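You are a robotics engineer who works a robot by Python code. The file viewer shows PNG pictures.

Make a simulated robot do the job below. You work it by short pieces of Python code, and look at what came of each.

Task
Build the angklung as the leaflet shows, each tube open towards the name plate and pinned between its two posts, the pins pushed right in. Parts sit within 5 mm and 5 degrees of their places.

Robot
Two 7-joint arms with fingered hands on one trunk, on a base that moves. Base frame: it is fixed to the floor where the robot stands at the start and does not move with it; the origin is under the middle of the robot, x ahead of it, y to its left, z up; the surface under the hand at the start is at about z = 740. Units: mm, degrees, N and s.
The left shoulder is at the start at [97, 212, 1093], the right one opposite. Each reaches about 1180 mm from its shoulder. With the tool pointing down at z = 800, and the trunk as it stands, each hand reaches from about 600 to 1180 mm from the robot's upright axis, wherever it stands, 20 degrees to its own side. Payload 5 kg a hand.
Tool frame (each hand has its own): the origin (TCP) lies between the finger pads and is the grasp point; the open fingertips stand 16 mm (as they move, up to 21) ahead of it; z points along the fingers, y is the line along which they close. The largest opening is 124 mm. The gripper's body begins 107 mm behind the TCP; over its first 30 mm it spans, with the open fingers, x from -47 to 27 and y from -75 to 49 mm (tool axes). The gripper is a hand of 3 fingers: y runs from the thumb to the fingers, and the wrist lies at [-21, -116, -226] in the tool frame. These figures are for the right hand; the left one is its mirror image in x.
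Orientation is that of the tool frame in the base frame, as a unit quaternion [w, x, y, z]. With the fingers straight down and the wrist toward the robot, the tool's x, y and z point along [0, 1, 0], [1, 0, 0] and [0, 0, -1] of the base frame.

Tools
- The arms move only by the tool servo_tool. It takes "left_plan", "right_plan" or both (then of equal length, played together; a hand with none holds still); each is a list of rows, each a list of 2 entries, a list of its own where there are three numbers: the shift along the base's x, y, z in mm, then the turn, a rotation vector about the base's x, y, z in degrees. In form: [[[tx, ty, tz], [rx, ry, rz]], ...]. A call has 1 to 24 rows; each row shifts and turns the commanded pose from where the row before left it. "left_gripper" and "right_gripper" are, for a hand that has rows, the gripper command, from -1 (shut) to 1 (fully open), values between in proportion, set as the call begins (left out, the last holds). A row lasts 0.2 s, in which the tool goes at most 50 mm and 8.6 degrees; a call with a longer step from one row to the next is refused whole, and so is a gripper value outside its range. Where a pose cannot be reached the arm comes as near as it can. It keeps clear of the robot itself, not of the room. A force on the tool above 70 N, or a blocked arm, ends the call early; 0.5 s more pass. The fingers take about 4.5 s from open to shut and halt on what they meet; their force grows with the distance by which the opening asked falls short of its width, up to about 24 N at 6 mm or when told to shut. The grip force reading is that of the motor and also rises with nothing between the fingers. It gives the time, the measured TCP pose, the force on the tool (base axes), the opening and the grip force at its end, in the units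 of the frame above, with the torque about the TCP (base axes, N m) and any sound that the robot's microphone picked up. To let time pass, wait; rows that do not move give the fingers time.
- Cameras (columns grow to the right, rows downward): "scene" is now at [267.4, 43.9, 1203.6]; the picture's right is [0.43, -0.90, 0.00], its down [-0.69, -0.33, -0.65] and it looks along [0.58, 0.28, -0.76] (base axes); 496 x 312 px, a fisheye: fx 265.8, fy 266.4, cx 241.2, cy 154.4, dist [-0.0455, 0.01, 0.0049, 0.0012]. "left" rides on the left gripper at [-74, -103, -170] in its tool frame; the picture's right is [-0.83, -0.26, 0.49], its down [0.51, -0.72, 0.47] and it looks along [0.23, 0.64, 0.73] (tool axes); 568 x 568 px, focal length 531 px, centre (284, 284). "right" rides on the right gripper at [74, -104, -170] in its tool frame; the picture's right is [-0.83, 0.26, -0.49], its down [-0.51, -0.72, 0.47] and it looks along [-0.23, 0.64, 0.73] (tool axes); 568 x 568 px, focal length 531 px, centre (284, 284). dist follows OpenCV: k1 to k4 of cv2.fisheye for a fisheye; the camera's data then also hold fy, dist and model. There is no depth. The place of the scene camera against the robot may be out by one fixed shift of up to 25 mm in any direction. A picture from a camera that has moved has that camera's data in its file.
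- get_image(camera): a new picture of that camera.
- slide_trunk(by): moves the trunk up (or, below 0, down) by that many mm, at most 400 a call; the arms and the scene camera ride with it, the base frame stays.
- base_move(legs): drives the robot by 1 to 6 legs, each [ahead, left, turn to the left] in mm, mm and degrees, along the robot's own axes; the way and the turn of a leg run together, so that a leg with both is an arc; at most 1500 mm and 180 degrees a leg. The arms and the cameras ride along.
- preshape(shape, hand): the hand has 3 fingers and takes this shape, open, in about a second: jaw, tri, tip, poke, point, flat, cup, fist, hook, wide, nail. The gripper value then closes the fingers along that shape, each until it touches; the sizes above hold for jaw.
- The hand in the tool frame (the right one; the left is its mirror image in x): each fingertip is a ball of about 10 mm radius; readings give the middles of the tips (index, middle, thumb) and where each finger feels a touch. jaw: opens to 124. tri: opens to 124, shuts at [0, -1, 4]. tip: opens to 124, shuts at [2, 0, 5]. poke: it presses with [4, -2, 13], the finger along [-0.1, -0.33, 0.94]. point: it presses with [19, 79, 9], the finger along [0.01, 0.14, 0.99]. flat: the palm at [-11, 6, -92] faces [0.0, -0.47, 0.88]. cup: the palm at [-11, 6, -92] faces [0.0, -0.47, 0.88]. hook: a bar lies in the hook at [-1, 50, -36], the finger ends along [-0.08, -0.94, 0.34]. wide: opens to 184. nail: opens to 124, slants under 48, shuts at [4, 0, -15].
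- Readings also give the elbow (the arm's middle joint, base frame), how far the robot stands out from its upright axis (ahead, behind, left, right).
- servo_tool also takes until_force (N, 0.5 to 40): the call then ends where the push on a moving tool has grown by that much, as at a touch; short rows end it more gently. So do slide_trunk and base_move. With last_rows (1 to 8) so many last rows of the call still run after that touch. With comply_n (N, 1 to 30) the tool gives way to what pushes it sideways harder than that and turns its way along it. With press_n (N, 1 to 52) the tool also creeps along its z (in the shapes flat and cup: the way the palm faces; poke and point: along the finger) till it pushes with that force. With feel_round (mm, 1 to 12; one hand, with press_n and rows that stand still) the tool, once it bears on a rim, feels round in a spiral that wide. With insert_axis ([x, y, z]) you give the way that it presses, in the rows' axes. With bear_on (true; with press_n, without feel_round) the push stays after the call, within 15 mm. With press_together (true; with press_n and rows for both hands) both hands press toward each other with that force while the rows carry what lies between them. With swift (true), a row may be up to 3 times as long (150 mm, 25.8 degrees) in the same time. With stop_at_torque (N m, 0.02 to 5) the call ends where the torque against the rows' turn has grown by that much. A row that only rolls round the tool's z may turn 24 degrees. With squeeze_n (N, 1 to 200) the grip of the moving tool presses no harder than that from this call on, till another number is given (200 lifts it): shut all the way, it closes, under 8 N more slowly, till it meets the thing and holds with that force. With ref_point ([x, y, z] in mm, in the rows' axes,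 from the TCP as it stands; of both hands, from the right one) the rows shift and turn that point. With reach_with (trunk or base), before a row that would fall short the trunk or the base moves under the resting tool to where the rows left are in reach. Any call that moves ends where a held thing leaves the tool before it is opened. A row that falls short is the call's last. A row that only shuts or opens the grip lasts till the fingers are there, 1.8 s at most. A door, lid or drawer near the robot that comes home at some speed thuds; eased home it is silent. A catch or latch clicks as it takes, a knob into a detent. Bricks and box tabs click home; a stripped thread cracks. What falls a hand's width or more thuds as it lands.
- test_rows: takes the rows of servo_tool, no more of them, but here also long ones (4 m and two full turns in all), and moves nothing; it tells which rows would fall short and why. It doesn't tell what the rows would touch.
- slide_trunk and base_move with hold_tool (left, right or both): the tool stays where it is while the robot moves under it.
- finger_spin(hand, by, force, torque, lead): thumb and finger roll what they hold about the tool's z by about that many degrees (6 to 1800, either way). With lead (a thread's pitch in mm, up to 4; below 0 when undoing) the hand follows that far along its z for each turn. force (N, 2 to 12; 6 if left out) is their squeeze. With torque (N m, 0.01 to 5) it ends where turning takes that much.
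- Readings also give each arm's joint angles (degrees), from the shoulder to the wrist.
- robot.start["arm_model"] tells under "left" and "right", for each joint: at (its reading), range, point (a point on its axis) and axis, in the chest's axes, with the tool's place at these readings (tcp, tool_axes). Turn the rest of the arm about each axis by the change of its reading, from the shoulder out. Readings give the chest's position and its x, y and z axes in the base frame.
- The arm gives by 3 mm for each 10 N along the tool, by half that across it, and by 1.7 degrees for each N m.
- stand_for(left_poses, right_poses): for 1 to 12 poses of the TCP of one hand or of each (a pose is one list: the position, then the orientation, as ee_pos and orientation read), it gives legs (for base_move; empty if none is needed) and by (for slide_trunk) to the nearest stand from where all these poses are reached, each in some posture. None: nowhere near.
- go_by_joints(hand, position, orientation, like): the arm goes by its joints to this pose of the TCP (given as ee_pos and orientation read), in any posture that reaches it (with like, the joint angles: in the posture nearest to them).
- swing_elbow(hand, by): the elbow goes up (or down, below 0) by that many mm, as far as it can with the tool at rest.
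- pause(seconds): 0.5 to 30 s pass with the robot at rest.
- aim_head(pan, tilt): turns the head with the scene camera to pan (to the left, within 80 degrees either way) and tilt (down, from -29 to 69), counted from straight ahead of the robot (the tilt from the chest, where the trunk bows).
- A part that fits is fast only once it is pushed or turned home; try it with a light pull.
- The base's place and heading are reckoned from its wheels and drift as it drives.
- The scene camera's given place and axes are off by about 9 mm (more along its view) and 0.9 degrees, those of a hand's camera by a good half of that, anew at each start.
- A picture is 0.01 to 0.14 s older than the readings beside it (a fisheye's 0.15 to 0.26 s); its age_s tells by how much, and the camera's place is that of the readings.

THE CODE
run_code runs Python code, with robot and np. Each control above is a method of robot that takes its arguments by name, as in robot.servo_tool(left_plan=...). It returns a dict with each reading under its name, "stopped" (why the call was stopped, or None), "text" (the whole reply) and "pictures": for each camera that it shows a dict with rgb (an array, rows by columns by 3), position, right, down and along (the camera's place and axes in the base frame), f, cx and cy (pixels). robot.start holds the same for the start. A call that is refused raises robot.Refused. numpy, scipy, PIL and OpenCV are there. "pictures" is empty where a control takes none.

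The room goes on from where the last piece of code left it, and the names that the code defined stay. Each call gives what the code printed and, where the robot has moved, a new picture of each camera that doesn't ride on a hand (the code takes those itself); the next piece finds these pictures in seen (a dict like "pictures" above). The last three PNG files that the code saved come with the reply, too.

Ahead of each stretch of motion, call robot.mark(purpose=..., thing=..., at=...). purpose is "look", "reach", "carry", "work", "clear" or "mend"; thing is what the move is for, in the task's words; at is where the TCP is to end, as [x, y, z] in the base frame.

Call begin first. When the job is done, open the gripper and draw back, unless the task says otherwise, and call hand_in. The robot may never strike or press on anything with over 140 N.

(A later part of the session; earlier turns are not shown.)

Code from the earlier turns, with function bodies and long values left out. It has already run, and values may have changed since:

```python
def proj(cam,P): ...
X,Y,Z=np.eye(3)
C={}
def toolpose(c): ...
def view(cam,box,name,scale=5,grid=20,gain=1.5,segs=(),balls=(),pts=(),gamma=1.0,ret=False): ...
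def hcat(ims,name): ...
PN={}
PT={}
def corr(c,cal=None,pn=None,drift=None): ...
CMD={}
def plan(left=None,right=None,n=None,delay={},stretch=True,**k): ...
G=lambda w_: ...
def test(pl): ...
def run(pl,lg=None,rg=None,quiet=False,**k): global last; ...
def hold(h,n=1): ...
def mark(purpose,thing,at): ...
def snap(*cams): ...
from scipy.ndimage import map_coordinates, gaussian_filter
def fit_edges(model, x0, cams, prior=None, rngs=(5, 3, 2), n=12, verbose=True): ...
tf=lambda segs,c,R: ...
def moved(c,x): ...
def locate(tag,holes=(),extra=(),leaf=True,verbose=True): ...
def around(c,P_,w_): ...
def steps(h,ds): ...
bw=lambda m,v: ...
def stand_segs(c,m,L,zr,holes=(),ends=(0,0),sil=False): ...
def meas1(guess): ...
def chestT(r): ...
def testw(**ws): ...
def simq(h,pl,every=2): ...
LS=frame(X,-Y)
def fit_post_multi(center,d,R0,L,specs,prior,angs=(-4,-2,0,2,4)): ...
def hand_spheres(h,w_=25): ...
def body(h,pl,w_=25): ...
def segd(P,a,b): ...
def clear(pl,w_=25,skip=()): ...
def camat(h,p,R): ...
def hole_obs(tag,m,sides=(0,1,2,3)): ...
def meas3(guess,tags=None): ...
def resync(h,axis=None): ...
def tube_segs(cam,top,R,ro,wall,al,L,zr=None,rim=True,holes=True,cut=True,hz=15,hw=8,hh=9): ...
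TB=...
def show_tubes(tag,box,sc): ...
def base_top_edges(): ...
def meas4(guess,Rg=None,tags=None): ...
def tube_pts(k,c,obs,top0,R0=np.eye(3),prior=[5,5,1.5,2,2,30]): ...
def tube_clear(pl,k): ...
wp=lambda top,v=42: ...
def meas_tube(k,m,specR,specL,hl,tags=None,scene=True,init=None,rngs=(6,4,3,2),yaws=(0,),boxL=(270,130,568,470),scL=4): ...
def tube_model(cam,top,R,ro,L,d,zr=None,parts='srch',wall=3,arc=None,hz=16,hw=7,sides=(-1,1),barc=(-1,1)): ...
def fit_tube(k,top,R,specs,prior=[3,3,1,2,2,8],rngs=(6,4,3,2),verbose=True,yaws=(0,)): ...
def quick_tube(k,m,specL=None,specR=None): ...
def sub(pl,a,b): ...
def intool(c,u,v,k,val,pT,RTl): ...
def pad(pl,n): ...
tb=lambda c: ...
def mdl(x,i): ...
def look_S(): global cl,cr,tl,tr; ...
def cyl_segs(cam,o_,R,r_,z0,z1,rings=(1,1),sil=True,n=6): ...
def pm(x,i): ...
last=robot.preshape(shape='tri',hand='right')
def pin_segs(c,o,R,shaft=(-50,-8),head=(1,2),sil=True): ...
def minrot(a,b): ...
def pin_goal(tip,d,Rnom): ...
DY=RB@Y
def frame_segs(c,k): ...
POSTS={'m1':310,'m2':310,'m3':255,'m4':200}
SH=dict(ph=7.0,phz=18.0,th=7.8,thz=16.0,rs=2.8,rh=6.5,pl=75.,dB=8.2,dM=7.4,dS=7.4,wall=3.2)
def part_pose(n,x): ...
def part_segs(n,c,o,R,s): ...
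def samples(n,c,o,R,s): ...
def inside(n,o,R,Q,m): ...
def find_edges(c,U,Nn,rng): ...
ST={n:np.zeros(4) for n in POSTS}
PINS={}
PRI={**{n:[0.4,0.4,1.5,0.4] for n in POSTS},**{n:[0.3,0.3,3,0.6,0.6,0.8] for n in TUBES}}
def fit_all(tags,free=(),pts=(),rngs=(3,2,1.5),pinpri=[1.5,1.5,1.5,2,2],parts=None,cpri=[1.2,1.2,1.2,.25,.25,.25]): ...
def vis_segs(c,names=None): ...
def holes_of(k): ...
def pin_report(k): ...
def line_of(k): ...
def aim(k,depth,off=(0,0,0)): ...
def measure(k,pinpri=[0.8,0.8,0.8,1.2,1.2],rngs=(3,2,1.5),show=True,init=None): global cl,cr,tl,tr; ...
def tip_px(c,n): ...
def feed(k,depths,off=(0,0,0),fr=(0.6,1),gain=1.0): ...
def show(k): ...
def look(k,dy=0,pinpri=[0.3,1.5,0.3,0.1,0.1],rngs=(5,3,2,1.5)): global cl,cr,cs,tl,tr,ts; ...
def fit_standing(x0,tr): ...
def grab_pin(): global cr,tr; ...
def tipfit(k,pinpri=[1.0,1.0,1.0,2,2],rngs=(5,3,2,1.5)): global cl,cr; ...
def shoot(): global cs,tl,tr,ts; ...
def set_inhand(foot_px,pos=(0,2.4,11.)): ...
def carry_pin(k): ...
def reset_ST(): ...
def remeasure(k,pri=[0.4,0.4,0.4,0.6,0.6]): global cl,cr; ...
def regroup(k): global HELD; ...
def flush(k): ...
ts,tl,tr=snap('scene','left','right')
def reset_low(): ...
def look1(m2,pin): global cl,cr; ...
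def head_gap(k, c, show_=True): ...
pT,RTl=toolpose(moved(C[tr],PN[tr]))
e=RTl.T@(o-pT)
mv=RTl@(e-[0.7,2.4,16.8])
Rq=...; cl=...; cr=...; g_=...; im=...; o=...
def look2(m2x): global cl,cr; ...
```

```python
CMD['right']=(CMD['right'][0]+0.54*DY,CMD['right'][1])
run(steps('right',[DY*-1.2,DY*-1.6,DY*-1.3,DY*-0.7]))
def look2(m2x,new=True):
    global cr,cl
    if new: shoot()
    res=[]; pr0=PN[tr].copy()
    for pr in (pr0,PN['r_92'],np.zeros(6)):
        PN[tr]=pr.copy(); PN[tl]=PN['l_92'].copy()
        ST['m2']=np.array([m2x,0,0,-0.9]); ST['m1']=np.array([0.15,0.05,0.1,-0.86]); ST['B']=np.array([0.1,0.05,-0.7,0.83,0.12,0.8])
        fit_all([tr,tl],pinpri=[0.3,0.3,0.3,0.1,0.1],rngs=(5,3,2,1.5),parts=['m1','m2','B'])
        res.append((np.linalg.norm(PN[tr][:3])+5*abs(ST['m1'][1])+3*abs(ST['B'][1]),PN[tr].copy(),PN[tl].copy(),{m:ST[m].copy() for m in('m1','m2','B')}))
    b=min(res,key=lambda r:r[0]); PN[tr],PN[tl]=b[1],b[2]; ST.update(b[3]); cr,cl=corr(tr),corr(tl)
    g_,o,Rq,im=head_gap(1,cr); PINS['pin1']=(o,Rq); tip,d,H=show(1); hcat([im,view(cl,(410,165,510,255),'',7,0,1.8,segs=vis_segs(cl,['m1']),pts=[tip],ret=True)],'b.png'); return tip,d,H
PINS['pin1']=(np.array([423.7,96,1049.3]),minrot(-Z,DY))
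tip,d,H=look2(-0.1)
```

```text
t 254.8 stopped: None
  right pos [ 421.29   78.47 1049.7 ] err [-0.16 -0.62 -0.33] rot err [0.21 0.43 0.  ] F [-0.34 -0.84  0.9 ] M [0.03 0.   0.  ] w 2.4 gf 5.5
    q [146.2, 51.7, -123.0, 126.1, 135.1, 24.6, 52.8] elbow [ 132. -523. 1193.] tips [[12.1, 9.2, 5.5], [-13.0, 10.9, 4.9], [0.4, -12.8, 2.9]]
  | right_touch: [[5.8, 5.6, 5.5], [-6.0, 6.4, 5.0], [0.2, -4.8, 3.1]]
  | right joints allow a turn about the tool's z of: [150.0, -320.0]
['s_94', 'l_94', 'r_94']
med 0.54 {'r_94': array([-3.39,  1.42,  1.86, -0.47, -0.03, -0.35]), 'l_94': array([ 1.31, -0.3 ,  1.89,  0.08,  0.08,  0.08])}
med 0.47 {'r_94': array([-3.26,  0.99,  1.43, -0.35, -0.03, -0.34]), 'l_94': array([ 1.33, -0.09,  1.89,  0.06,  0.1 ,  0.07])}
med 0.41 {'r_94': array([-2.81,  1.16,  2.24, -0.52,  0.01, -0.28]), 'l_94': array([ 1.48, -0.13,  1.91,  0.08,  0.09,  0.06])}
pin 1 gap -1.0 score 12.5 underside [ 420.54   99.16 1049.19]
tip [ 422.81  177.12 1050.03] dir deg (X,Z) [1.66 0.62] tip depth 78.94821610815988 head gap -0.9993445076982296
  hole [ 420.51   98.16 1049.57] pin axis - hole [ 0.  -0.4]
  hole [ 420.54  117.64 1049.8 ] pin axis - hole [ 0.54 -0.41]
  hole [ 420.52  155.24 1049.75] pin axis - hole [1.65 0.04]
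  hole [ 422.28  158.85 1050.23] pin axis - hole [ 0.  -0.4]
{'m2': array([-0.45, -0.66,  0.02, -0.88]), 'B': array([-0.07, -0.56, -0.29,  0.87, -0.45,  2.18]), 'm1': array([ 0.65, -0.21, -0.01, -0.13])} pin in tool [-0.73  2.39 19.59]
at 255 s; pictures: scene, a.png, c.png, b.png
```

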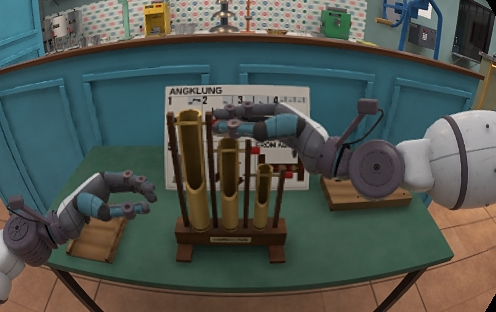

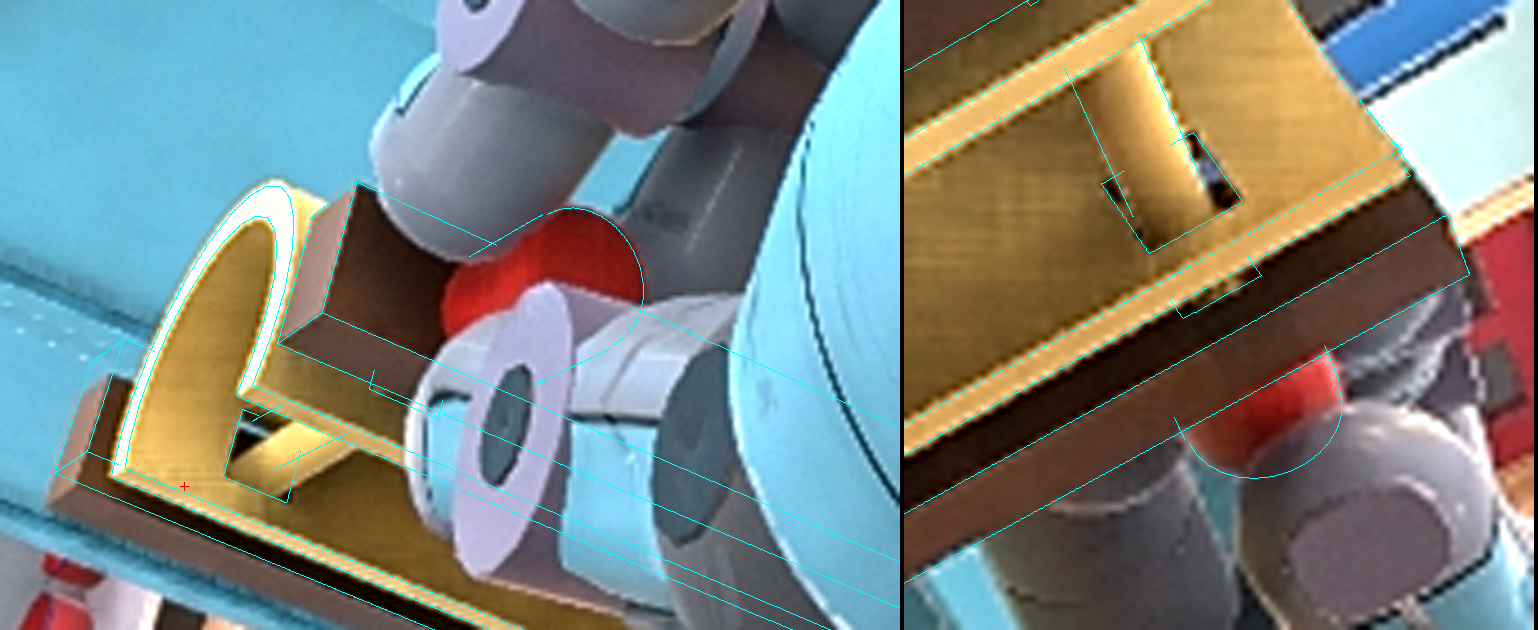

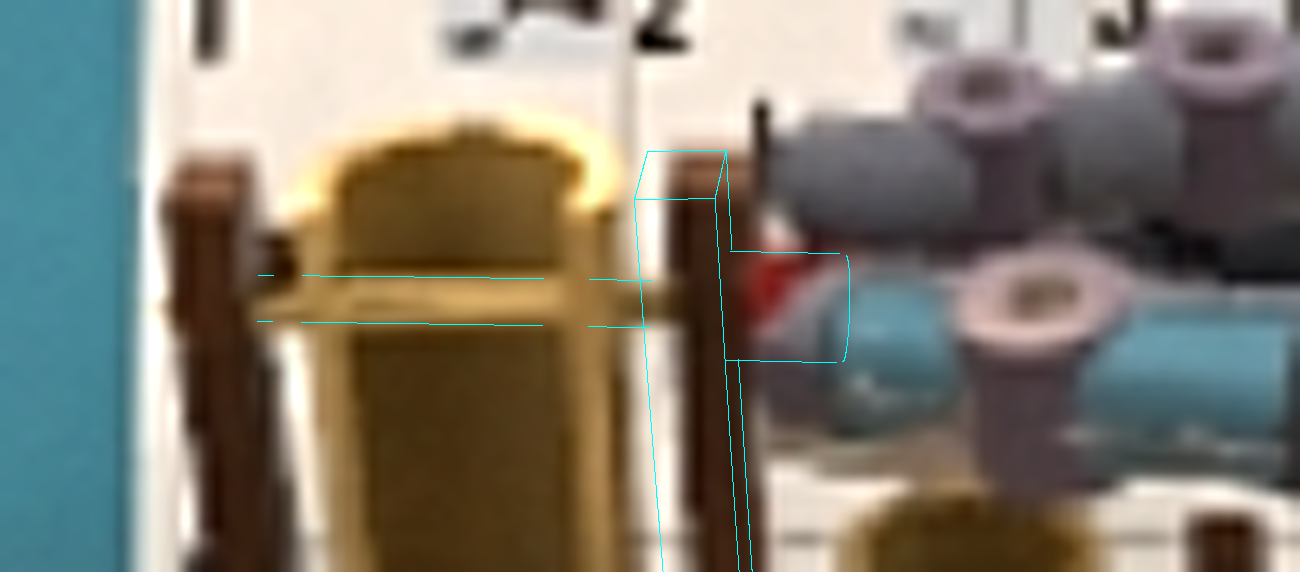

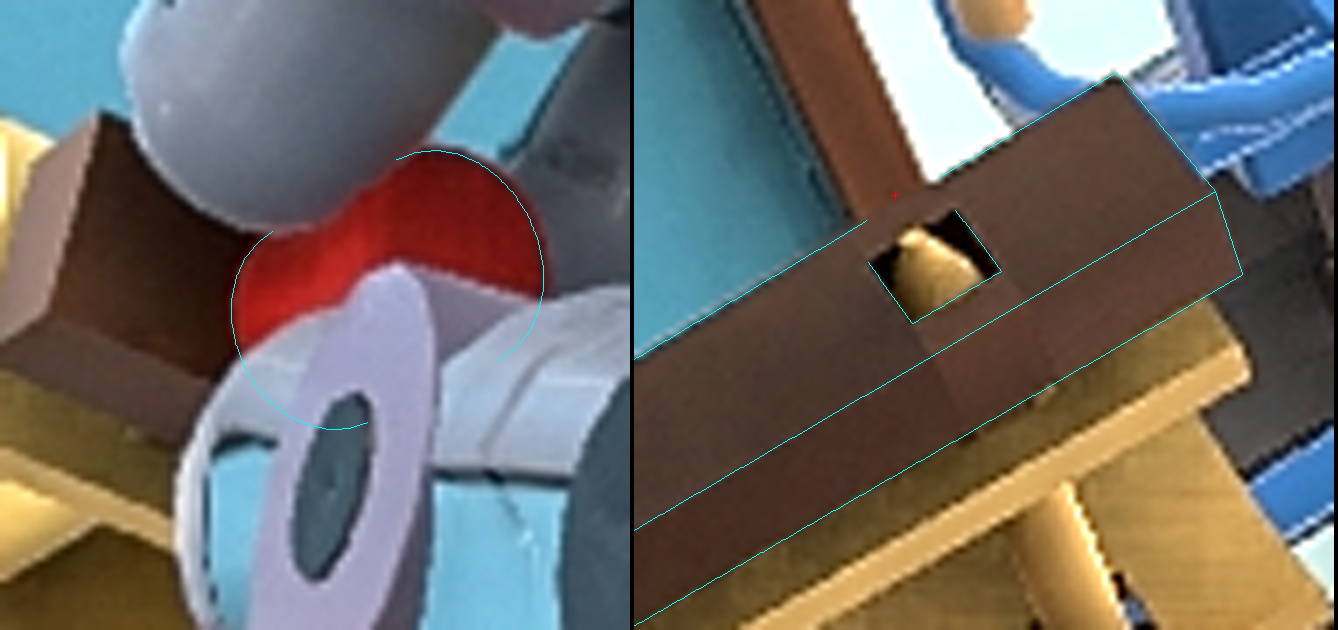

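```python
run(steps('right',[[1.0,0.2,0],[0.8,0.2,0]]),quiet=True)
mark('clear','pin',CMD['right'][0]-18*DY)
run(hold('right',1),rg=G(20),quiet=True)
run(steps('right',[DY*-s+[0,0,0.15*s] for s in (3,6,6,3)]))
PRI['m1'][:2]=[0.6,0.6]
PINS['pin1']=(np.array([423.7,96,1049.3]),minrot(-Z,DY))
tip,d,H=look2(0)
```

```text
t 258.3 stopped: None
  right pos [ 421.54   60.65 1052.2 ] err [-1.81 -0.83 -0.53] rot err [0.21 0.43 0.  ] F [-0.15 -0.17  0.1 ] M [-0.02 -0.01 -0.01] w 17.1 gf 0.0
    q [145.5, 54.3, -121.9, 125.9, 133.0, 21.9, 54.0] elbow [ 117. -540. 1184.] tips [[11.6, 19.4, 5.0], [-12.6, 20.0, 5.1], [0.6, -20.7, 3.7]]
  | right joints allow a turn about the tool's z of: [150.0, -320.0]
['s_95', 'l_95', 'r_95']
med 0.29 {'r_95': array([ 0.06, -0.28, -0.67, -0.08,  0.2 ,  0.11]), 'l_95': array([ 0.56,  0.32,  0.69, -0.01, -0.02,  0.06])}
med 0.28 {'r_95': array([ 0.12, -0.35, -0.65, -0.08,  0.21,  0.12]), 'l_95': array([ 0.56,  0.34,  0.68, -0.01, -0.02,  0.06])}
med 0.28 {'r_95': array([ 0.21, -0.45, -0.57, -0.09,  0.22,  0.14]), 'l_95': array([ 0.57,  0.39,  0.72, -0.01, -0.02,  0.06])}
pin 1 gap -2.25 score 16.7 underside [ 423.63   97.74 1049.2 ]
tip [ 423.37  175.74 1049.23] dir deg (X,Z) [-0.19  0.02] tip depth 80.24980962568414 head gap -2.2499946624023632
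  hole [ 423.64   95.49 1049.6 ] pin axis - hole [ 0.  -0.4]
  hole [ 423.62  115.51 1049.77] pin axis - hole [-0.05 -0.57]
  hole [ 423.86  153.11 1049.89] pin axis - hole [-0.42 -0.67]
  hole [ 423.42  161.47 1049.62] pin axis - hole [ 0.  -0.4]
{'m2': array([ 0.11, -0.  ,  0.01, -0.83]), 'B': array([ 0.18,  0.12, -0.68,  0.91, -0.25,  1.18]), 'm1': array([ 0.1 ,  0.02,  0.1 , -0.81])} pin in tool [-3.13  1.73 37.21]
at 258 s; pictures: scene, a.png, c.png, b.png
```

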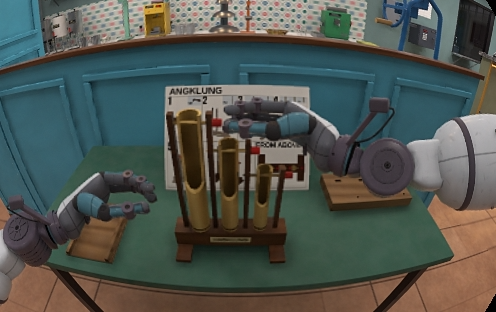

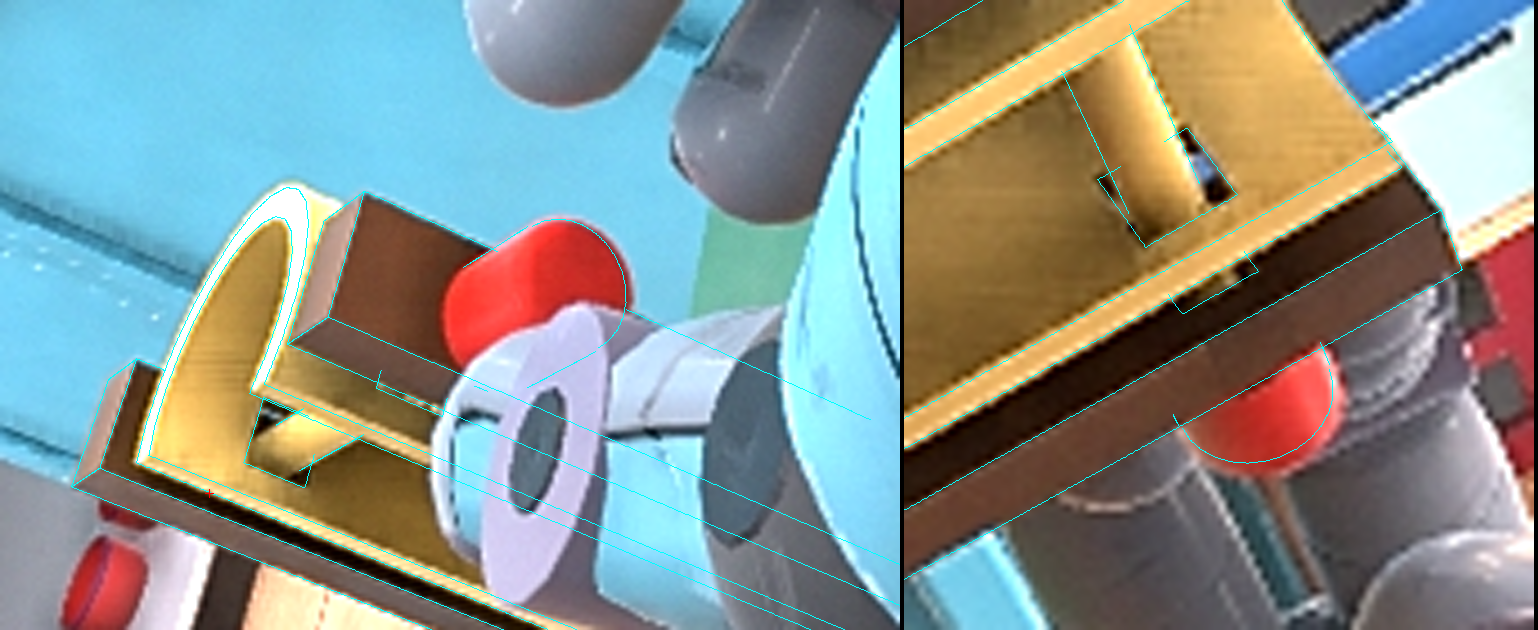

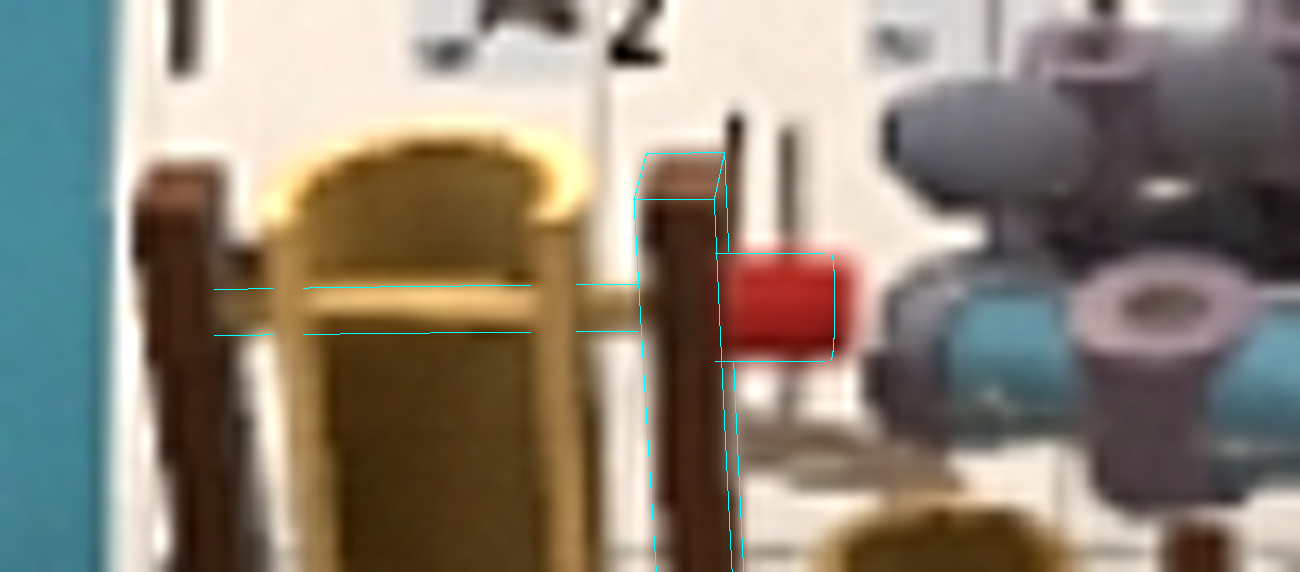

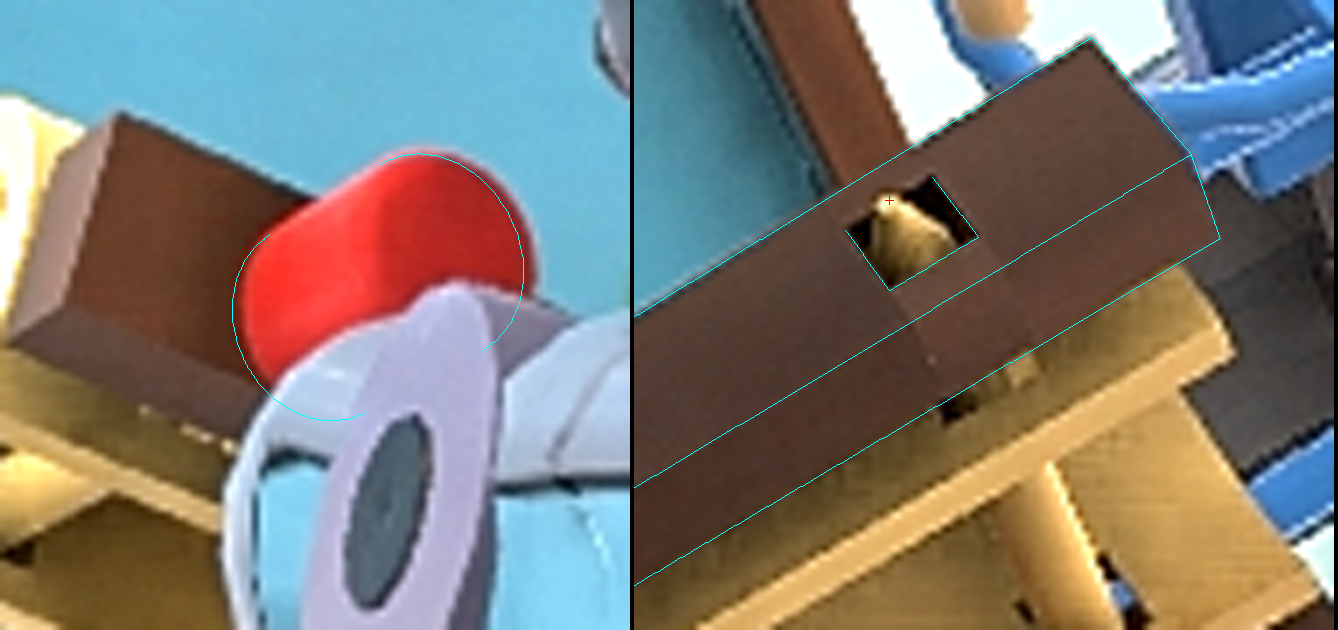

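```python
hcat([view(C[t_],(370,310,470,450),'',5.5,10,1.8,ret=True) for t_ in ('l_75','l_84','l_95')],'a.png')
hcat([view(C[t_],(200,135,305,195),'',7.5,0,1.4,ret=True) for t_ in ('s_81','s_95')],'b.png')
for t_ in ('l_64','l_75','l_84','l_95'):
    c=corr(t_); out=[]
    for m in ('m3','m4'):
        L=POSTS[m]
        def f(x,i):
            o,R=part_pose(m,[x[0],0,0,-0.85]); return tf(np.array([([-7,-5,-2],[-7,-5,-10]),([-7,-5,-28],[-7,-5,-48]),([-7,5,-2],[-7,5,-48])],float),o,R)
        out.append([fit_edges(f,[x0],[c],prior=[3],rngs=(2.5,1.5),verbose=False)[0].round(2) for x0 in (0,-0.6)])
    print(t_,out)
```

```text
l_64 [[np.float64(-0.11), np.float64(-0.12)], [np.float64(0.11), np.float64(0.1)]]
l_75 [[np.float64(-0.15), np.float64(-0.14)], [np.float64(-0.13), np.float64(-0.12)]]
l_84 [[np.float64(-0.58), np.float64(-0.59)], [np.float64(0.26), np.float64(0.26)]]
l_95 [[np.float64(0.11), np.float64(0.11)], [np.float64(0.25), np.float64(0.25)]]
at 258 s; pictures: a.png, b.png
```

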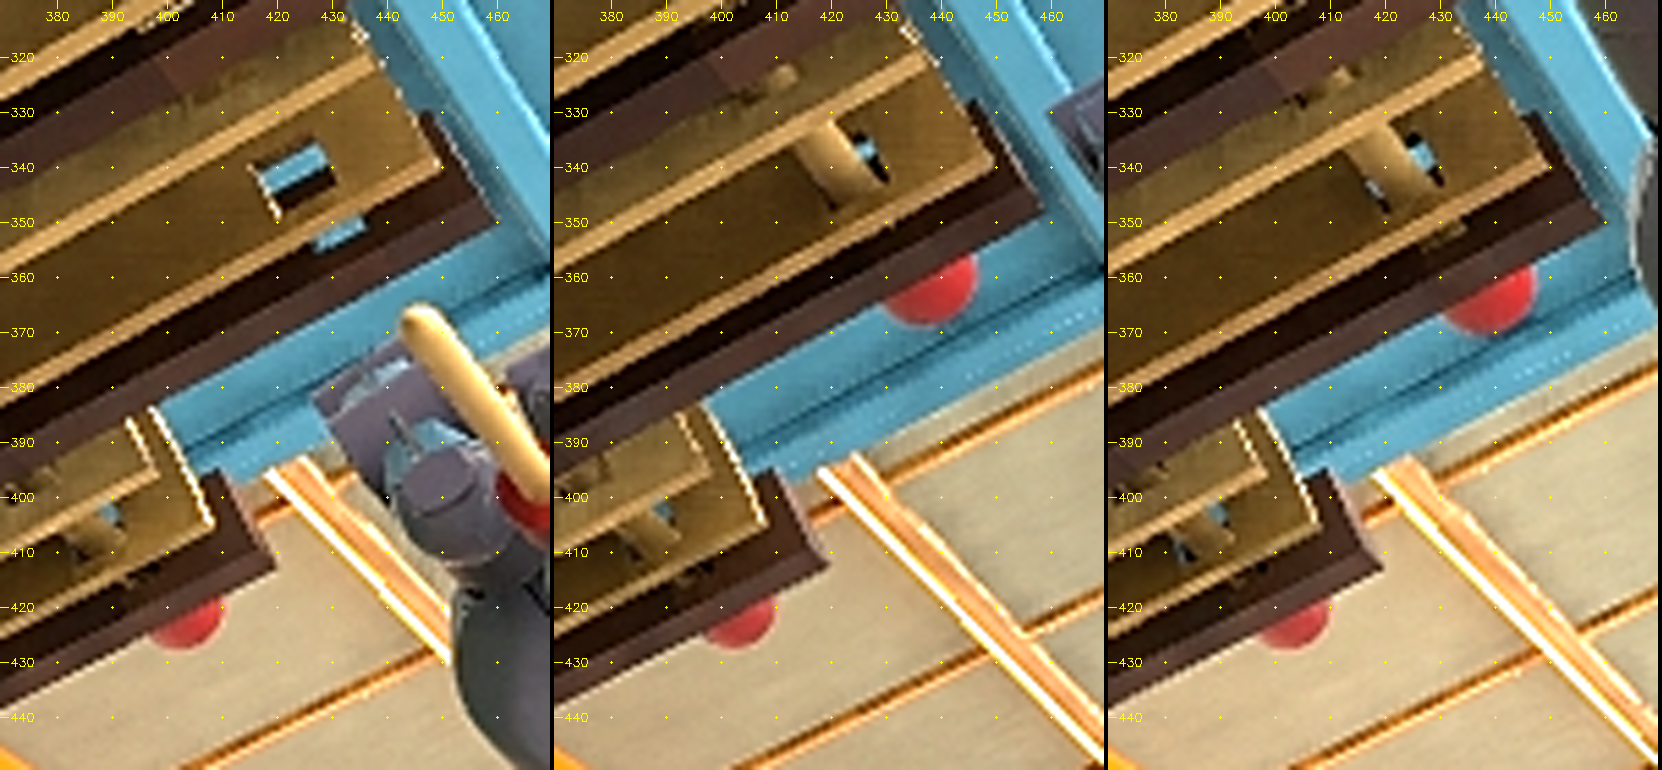

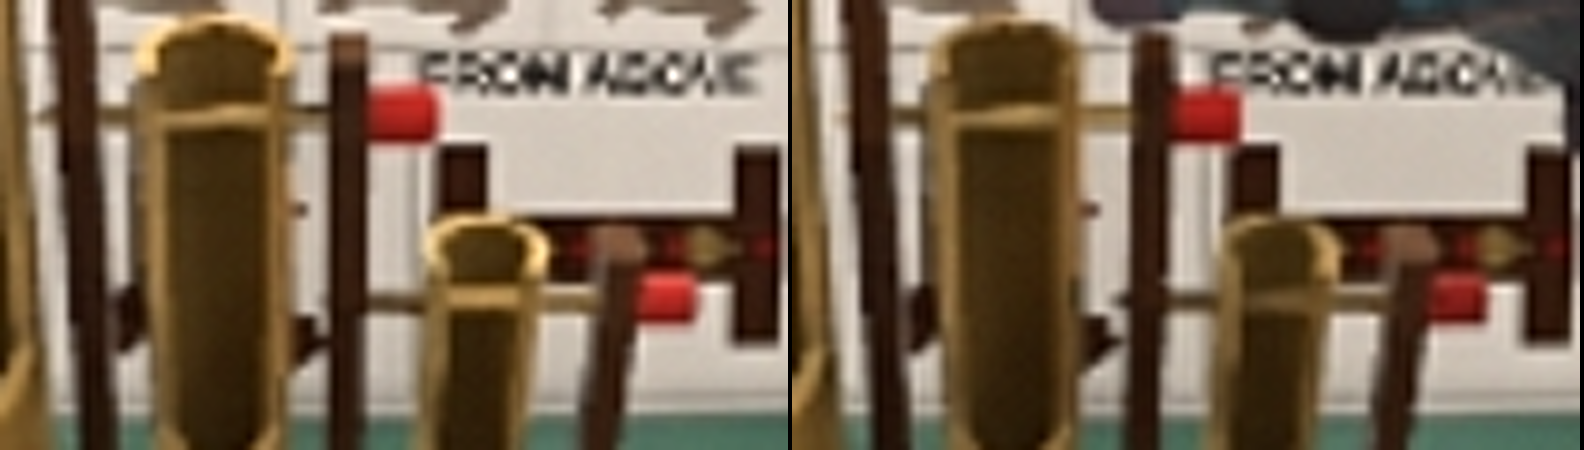

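```python
p,R=CMD['right']; endR=np.array([395,-150,1075.])
pl=plan(right=[(p+[0,-45,16],R,22),(endR,R,26)],left=[(np.array([335,300,955.]),LS,14)])
test(pl); clear(pl,124)
mark('clear','angklung',endR)
run(pl,lg=1,rg=1)
ts,tl,tr=snap('scene','left','right'); cs=locate(ts,[],verbose=False); cl=locate(tl,[]); cr=locate(tr,[])
view(cs,(155,85,325,275),'a.png',6,0,1.5)
view(cr,(0,300,480,568),'b.png',3.4,0,1.7)
view(cl,(200,150,568,568),'c.png',2.8,0,1.6)
```

```text
11 rows: every row is in reach
left fingertips at the last pose, as now bent (base frame): [[263.0, 378.0, 962.0], [263.0, 378.0, 937.0], [224.0, 369.0, 953.0]]
right fingertips at the last pose, as now bent (base frame): [[439.0, -30.0, 1085.0], [437.0, -30.0, 1060.0], [399.0, -42.0, 1076.0]]
left [(25, 'p1', 0, 0), (45, 'TB', 0, 0), (91, 'p2', 0, 0), (114, 'TM', 0, 0)]
right [(36, 'p3', 0, 7), (51, 'TM', 0, 1), (51, 'p4', 0, 14), (59, 'p2', 0, 1)]
arms 159.0 (np.int64(0), np.int64(0), np.int64(1))
t 262.0 stopped: None
  left pos [334.55 298.55 952.7 ] err [-0.45 -1.45 -2.3 ] rot err [ 0.39 -0.11  0.42] F [-0.11  0.34 -0.5 ] M [-0.02 -0.    0.01] w 118.2 gf 0.1
    q [19.5, 64.0, 9.7, 123.5, 140.2, -27.3, 16.0] elbow [-192.  689.  893.] tips [[-8.4, 71.2, 3.8], [15.7, 71.2, 5.6], [0.3, -73.3, 1.5]]
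  right pos [ 395.04 -150.54 1072.5 ] err [ 0.04 -0.54 -2.5 ] rot err [0.21 0.43 0.  ] F [ 0.82 -0.02  0.2 ] M [ 0.02  0.03 -0.01] w 121.5 gf 0.0
    q [69.6, 77.5, -33.5, 123.4, 138.5, -16.5, 37.6] elbow [ -84. -629. 1013.] tips [[12.9, 70.6, 4.2], [-12.2, 71.8, 5.4], [0.0, -72.0, 2.6]]
  | left joints allow a turn about the tool's z of: [200.0, -160.0]
  | right joints allow a turn about the tool's z of: [150.0, -220.0]
['s_96', 'l_96', 'r_96']
l_96 leaf 17 pn [-0.01 -0.03 -0.38  0.   -0.    0.05] max px 0.19047613164977406
r_96 leaf 3 pn [-0.06  0.29 -0.15 -0.16  0.07  0.13] max px 0.14934546910211566
at 262 s; pictures: scene, a.png, b.png, c.png
```

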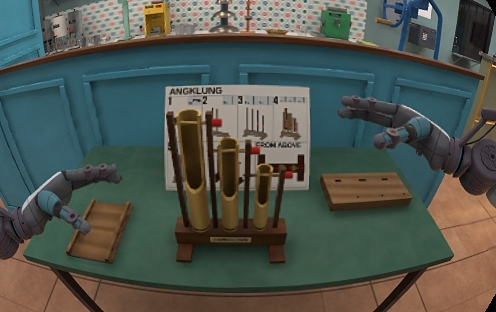

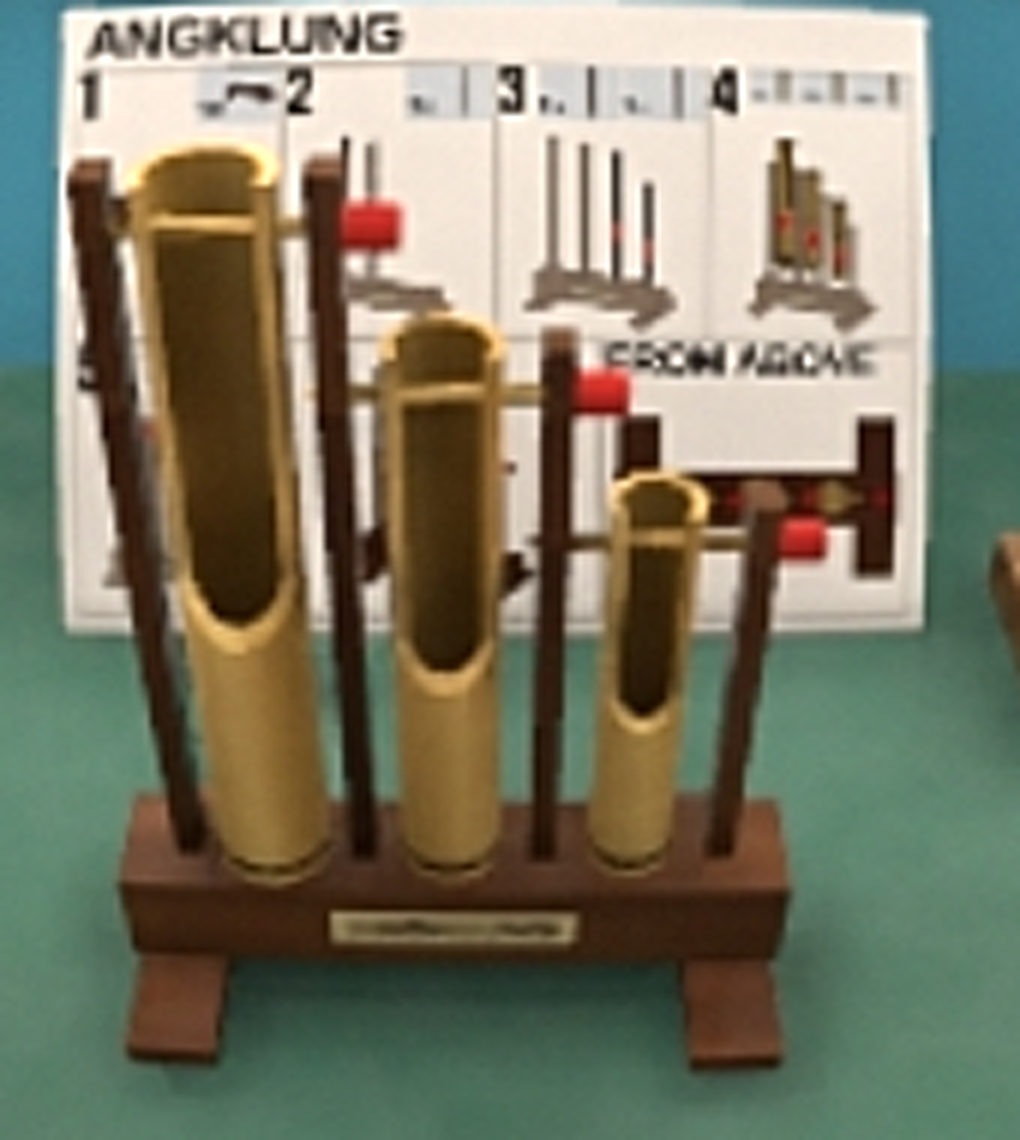

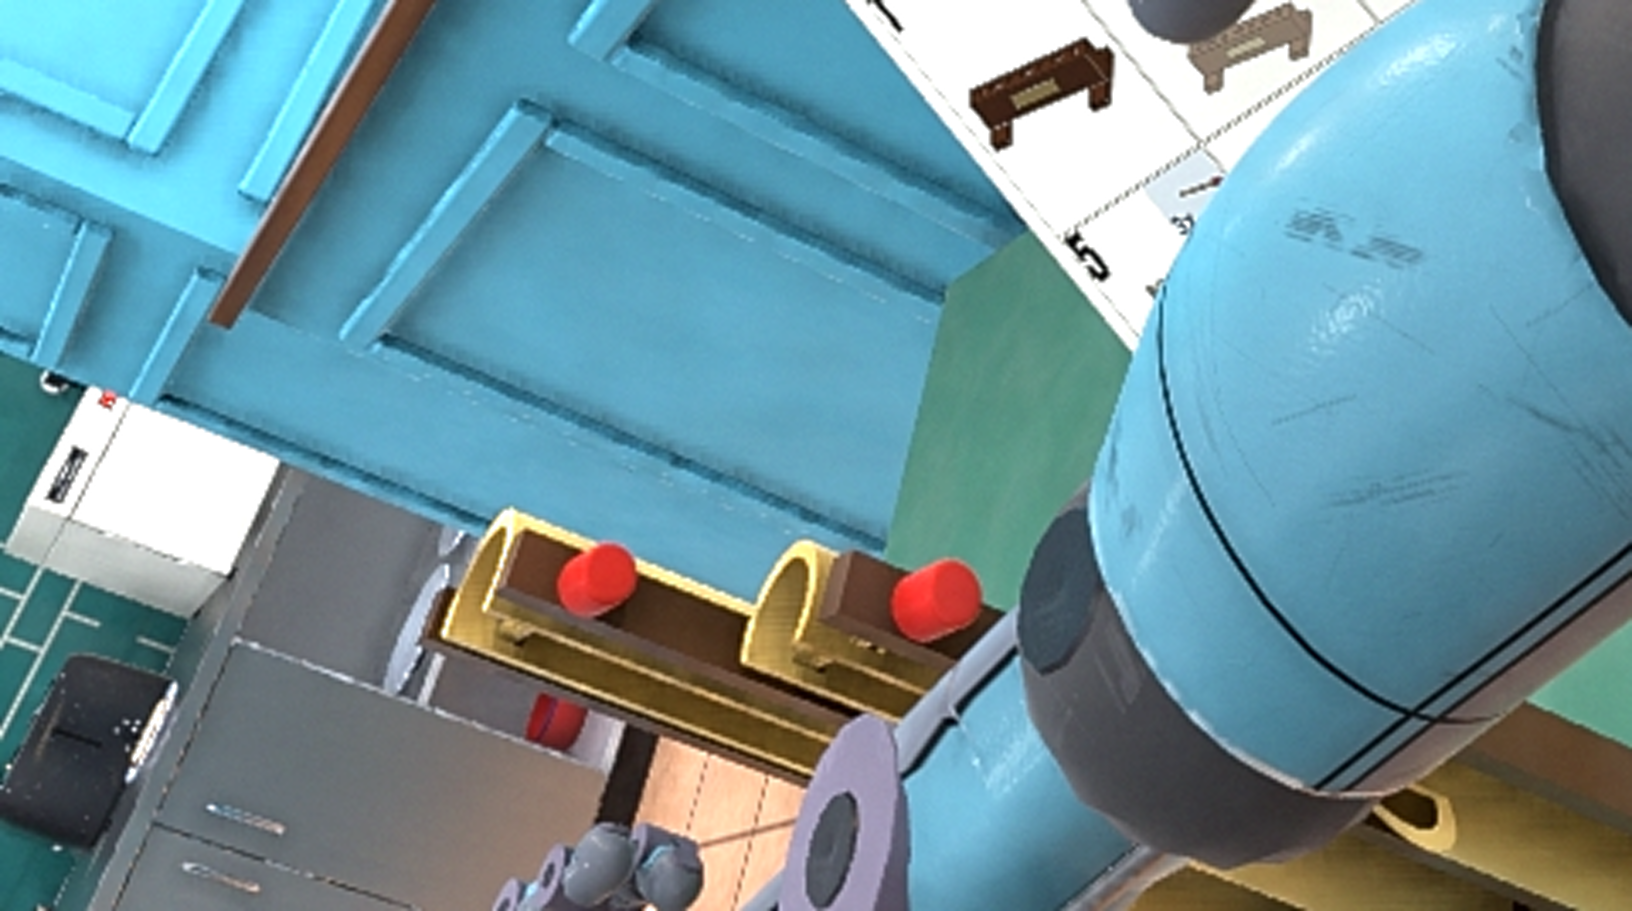

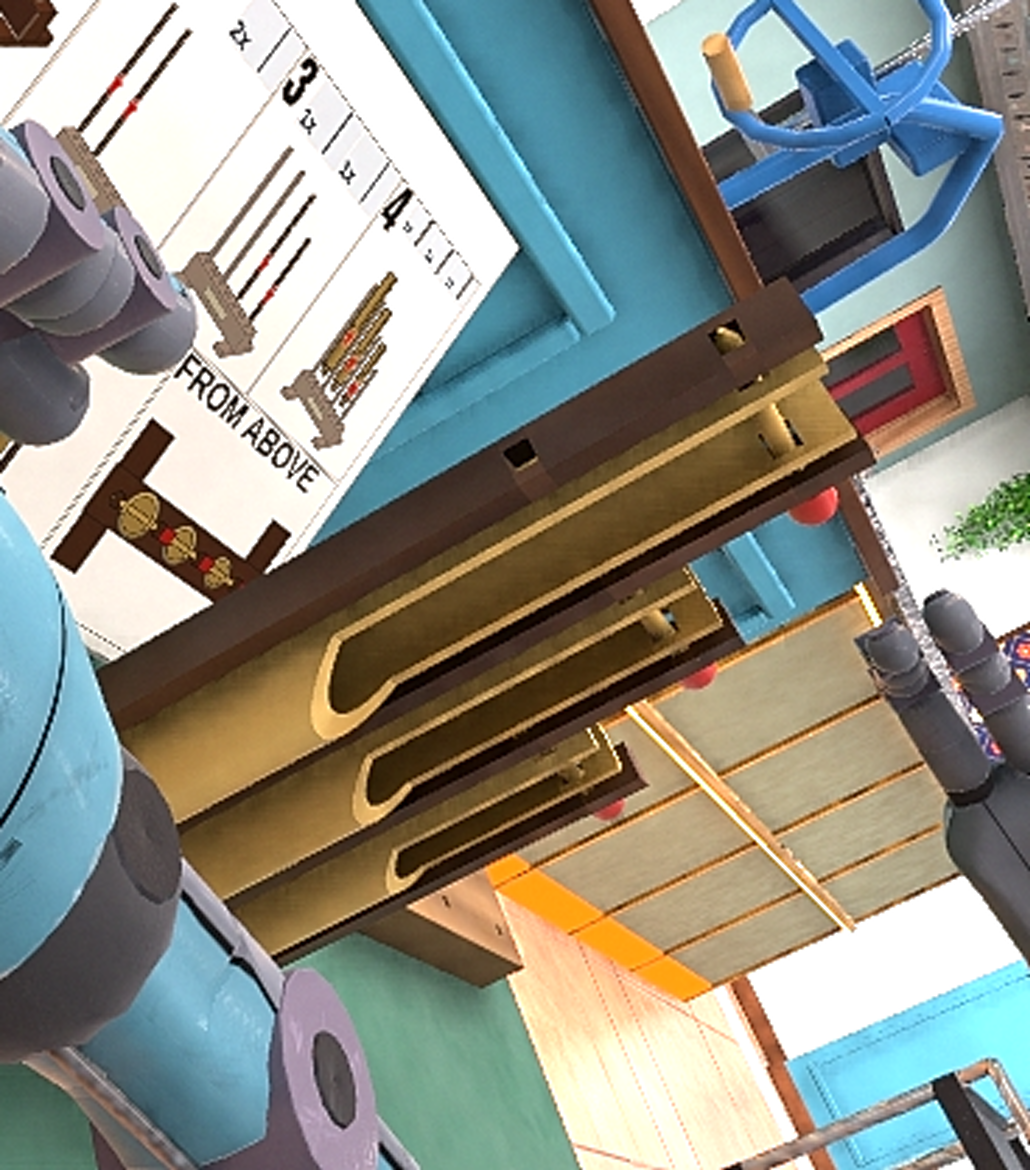

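```python
ims=[]
for t_ in ('l_64','l_70','l_84','l_95','l_96'):
    c=corr(t_); out={}
    for k in 'SMB':
        t=TB[k]; ri=t['ro']-SH['wall']; d_=SH['d'+k]; yi=np.sqrt(ri*ri-d_*d_); yo=np.sqrt(t['ro']**2-d_*d_)
        sg_=np.array([([-d_,y,-24],[-d_,y,-65]) for y in (yi,-yi,-yo)])
        def f(x,i):
            o,R=part_pose(k,[0,0,x[0],1.1,x[1],0.7]); return tf(sg_,o,R)
        out[k]=fit_edges(f,[-2 if k=='S' else -1,0],[c],prior=[20,3],rngs=(1.3,1),verbose=False).round(1)
        if k=='S': ims.append(view(c,around(c,PT['sl3']+[-7,0,135],30),'',5,0,1.8,segs=f(out[k],0),ret=True))
    print(t_,out)
hcat(ims,'a.png')
PINS.clear(); reset_ST()
for m in POSTS: PRI[m][:3]=[0.4,0.4,0.5]
fit_all([tr,tl],rngs=(2,1.5,1.2),parts=['m1','m2','m3','B','M']); print({m:ST[m] for m in ['m1','m2','m3','B','M']})
cr=corr(tr); view(cr,(110,435,310,540),'b.png',8,0,1.7,segs=vis_segs(cr,['m1','m2','m3','B','M']))
hcat([view(C[t_],(0,60,496,312),'',1.7,0,1.3,ret=True) for t_ in ('s1' if 's1' in C else 's_47',ts)],'c.png')
```

```text
l_64 {'S': array([-3.6, -0.9]), 'M': array([-1.8, -0.1]), 'B': array([-0.5,  0.4])}
l_70 {'S': array([-3.2, -0.2]), 'M': array([-1.7, -0.3]), 'B': array([-0.4, -0. ])}
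l_84 {'S': array([-2.9, -0.2]), 'M': array([-1.5, -0.4]), 'B': array([-0.3, -0.2])}
l_95 {'S': array([-3.1, -0.1]), 'M': array([-1.6, -0.2]), 'B': array([-0.2,  0. ])}
l_96 {'S': array([-2.7,  0. ]), 'M': array([-1.5, -0. ]), 'B': array([-0.3,  0.3])}
med 0.4 {'r_96': array([-0.05,  1.12, -0.38, -0.07,  0.2 , -0.01]), 'l_96': array([-0.72, -0.25, -0.34,  0.01, -0.02,  0.11])}
{'m1': array([ 0.14, -0.02, -0.07, -0.74]), 'm2': array([ 0.11, -0.01,  0.08, -0.78]), 'm3': array([ 0.06, -0.01, -0.2 , -0.91]), 'B': array([ 0.04,  0.04, -0.31,  1.18,  0.21,  0.22]), 'M': array([ 0.02,  0.05, -1.31,  1.11, -0.27,  0.41])}
at 262 s; pictures: a.png, b.png, c.png
```

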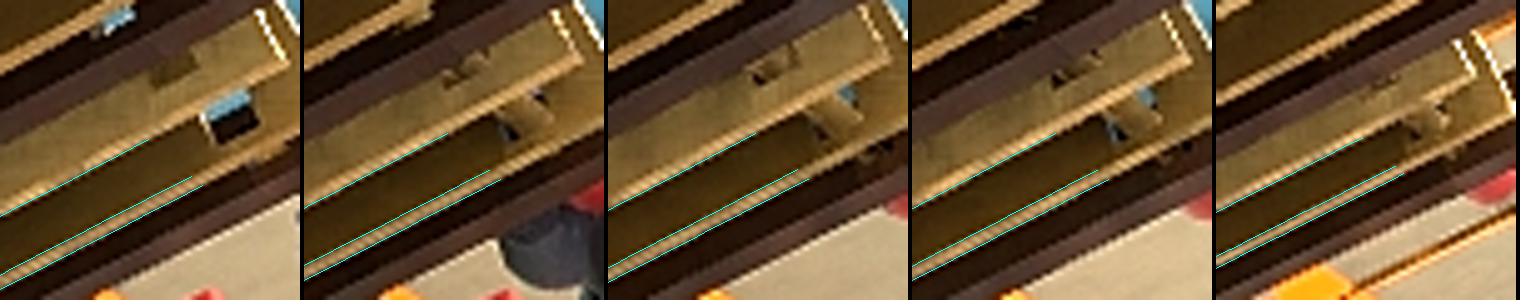

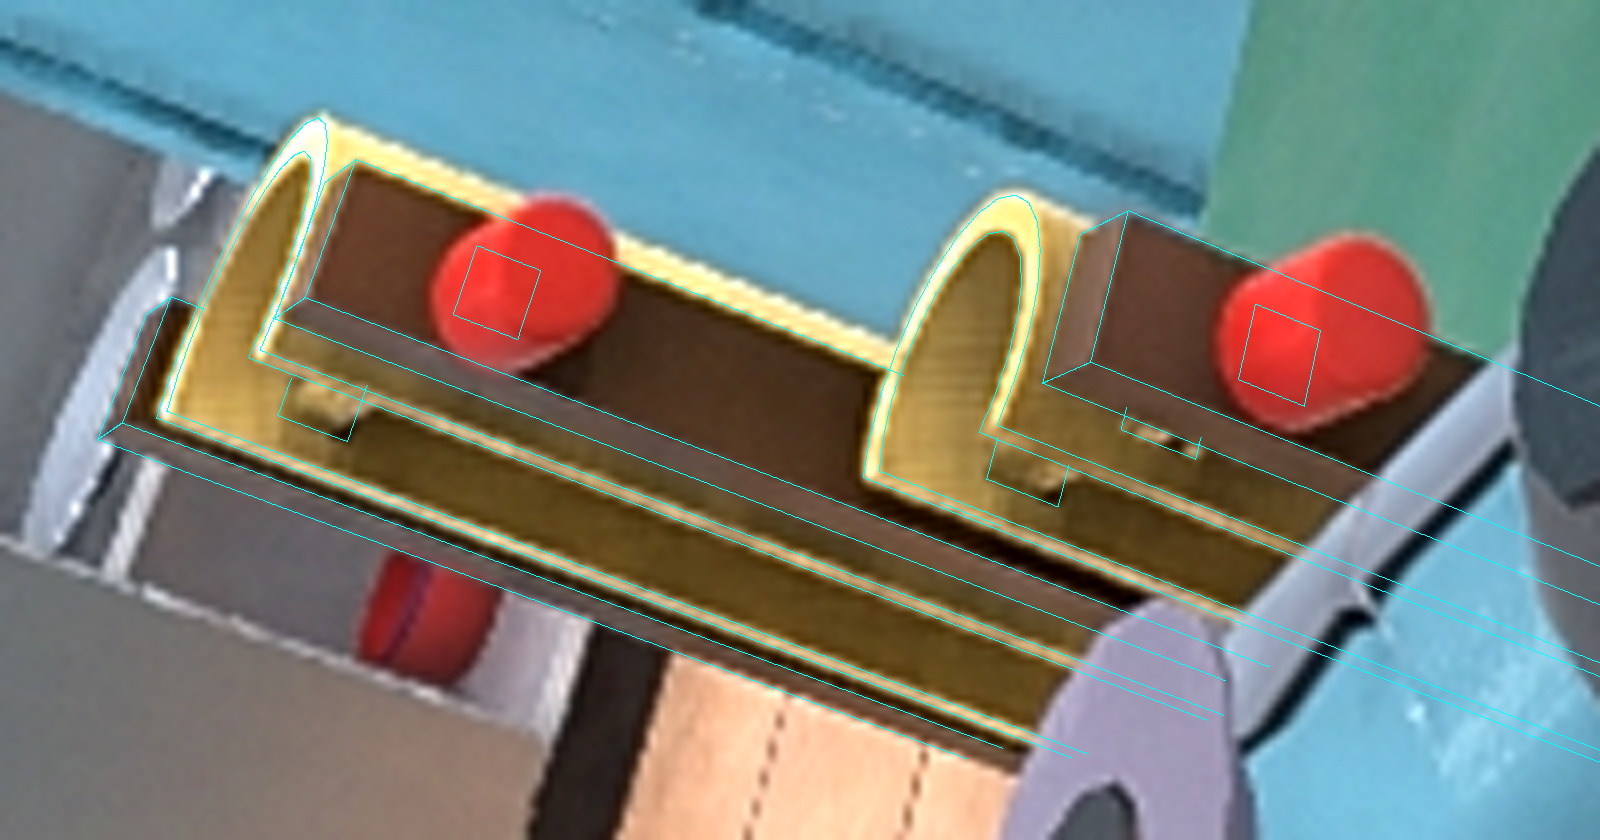

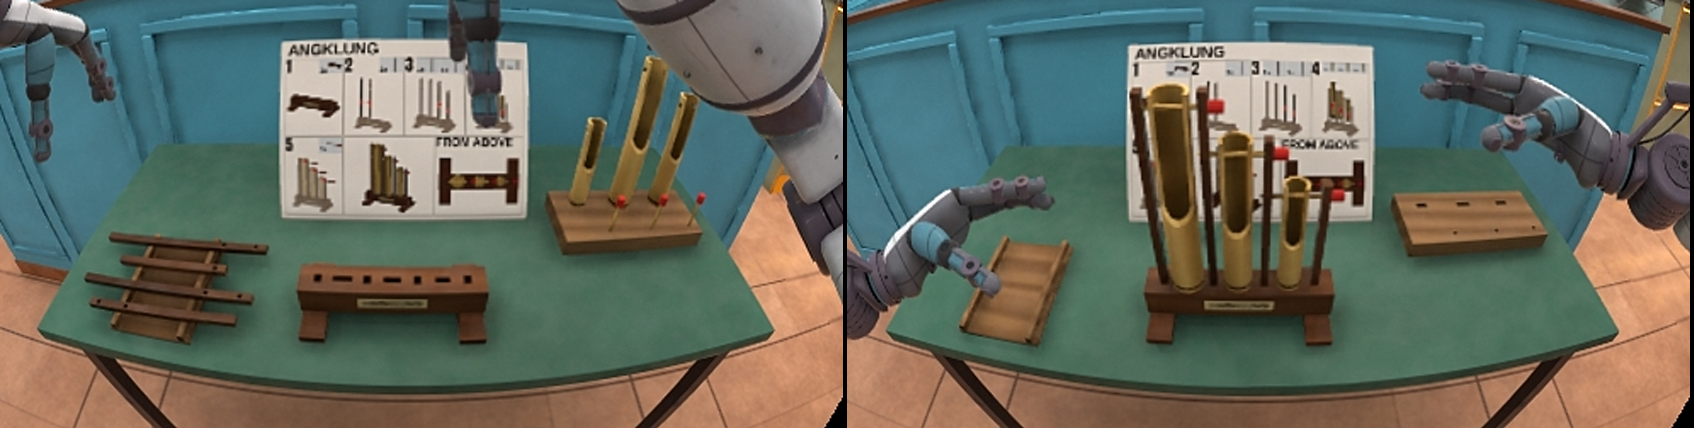

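Request:
hand_in()

```text
Handed in.
```

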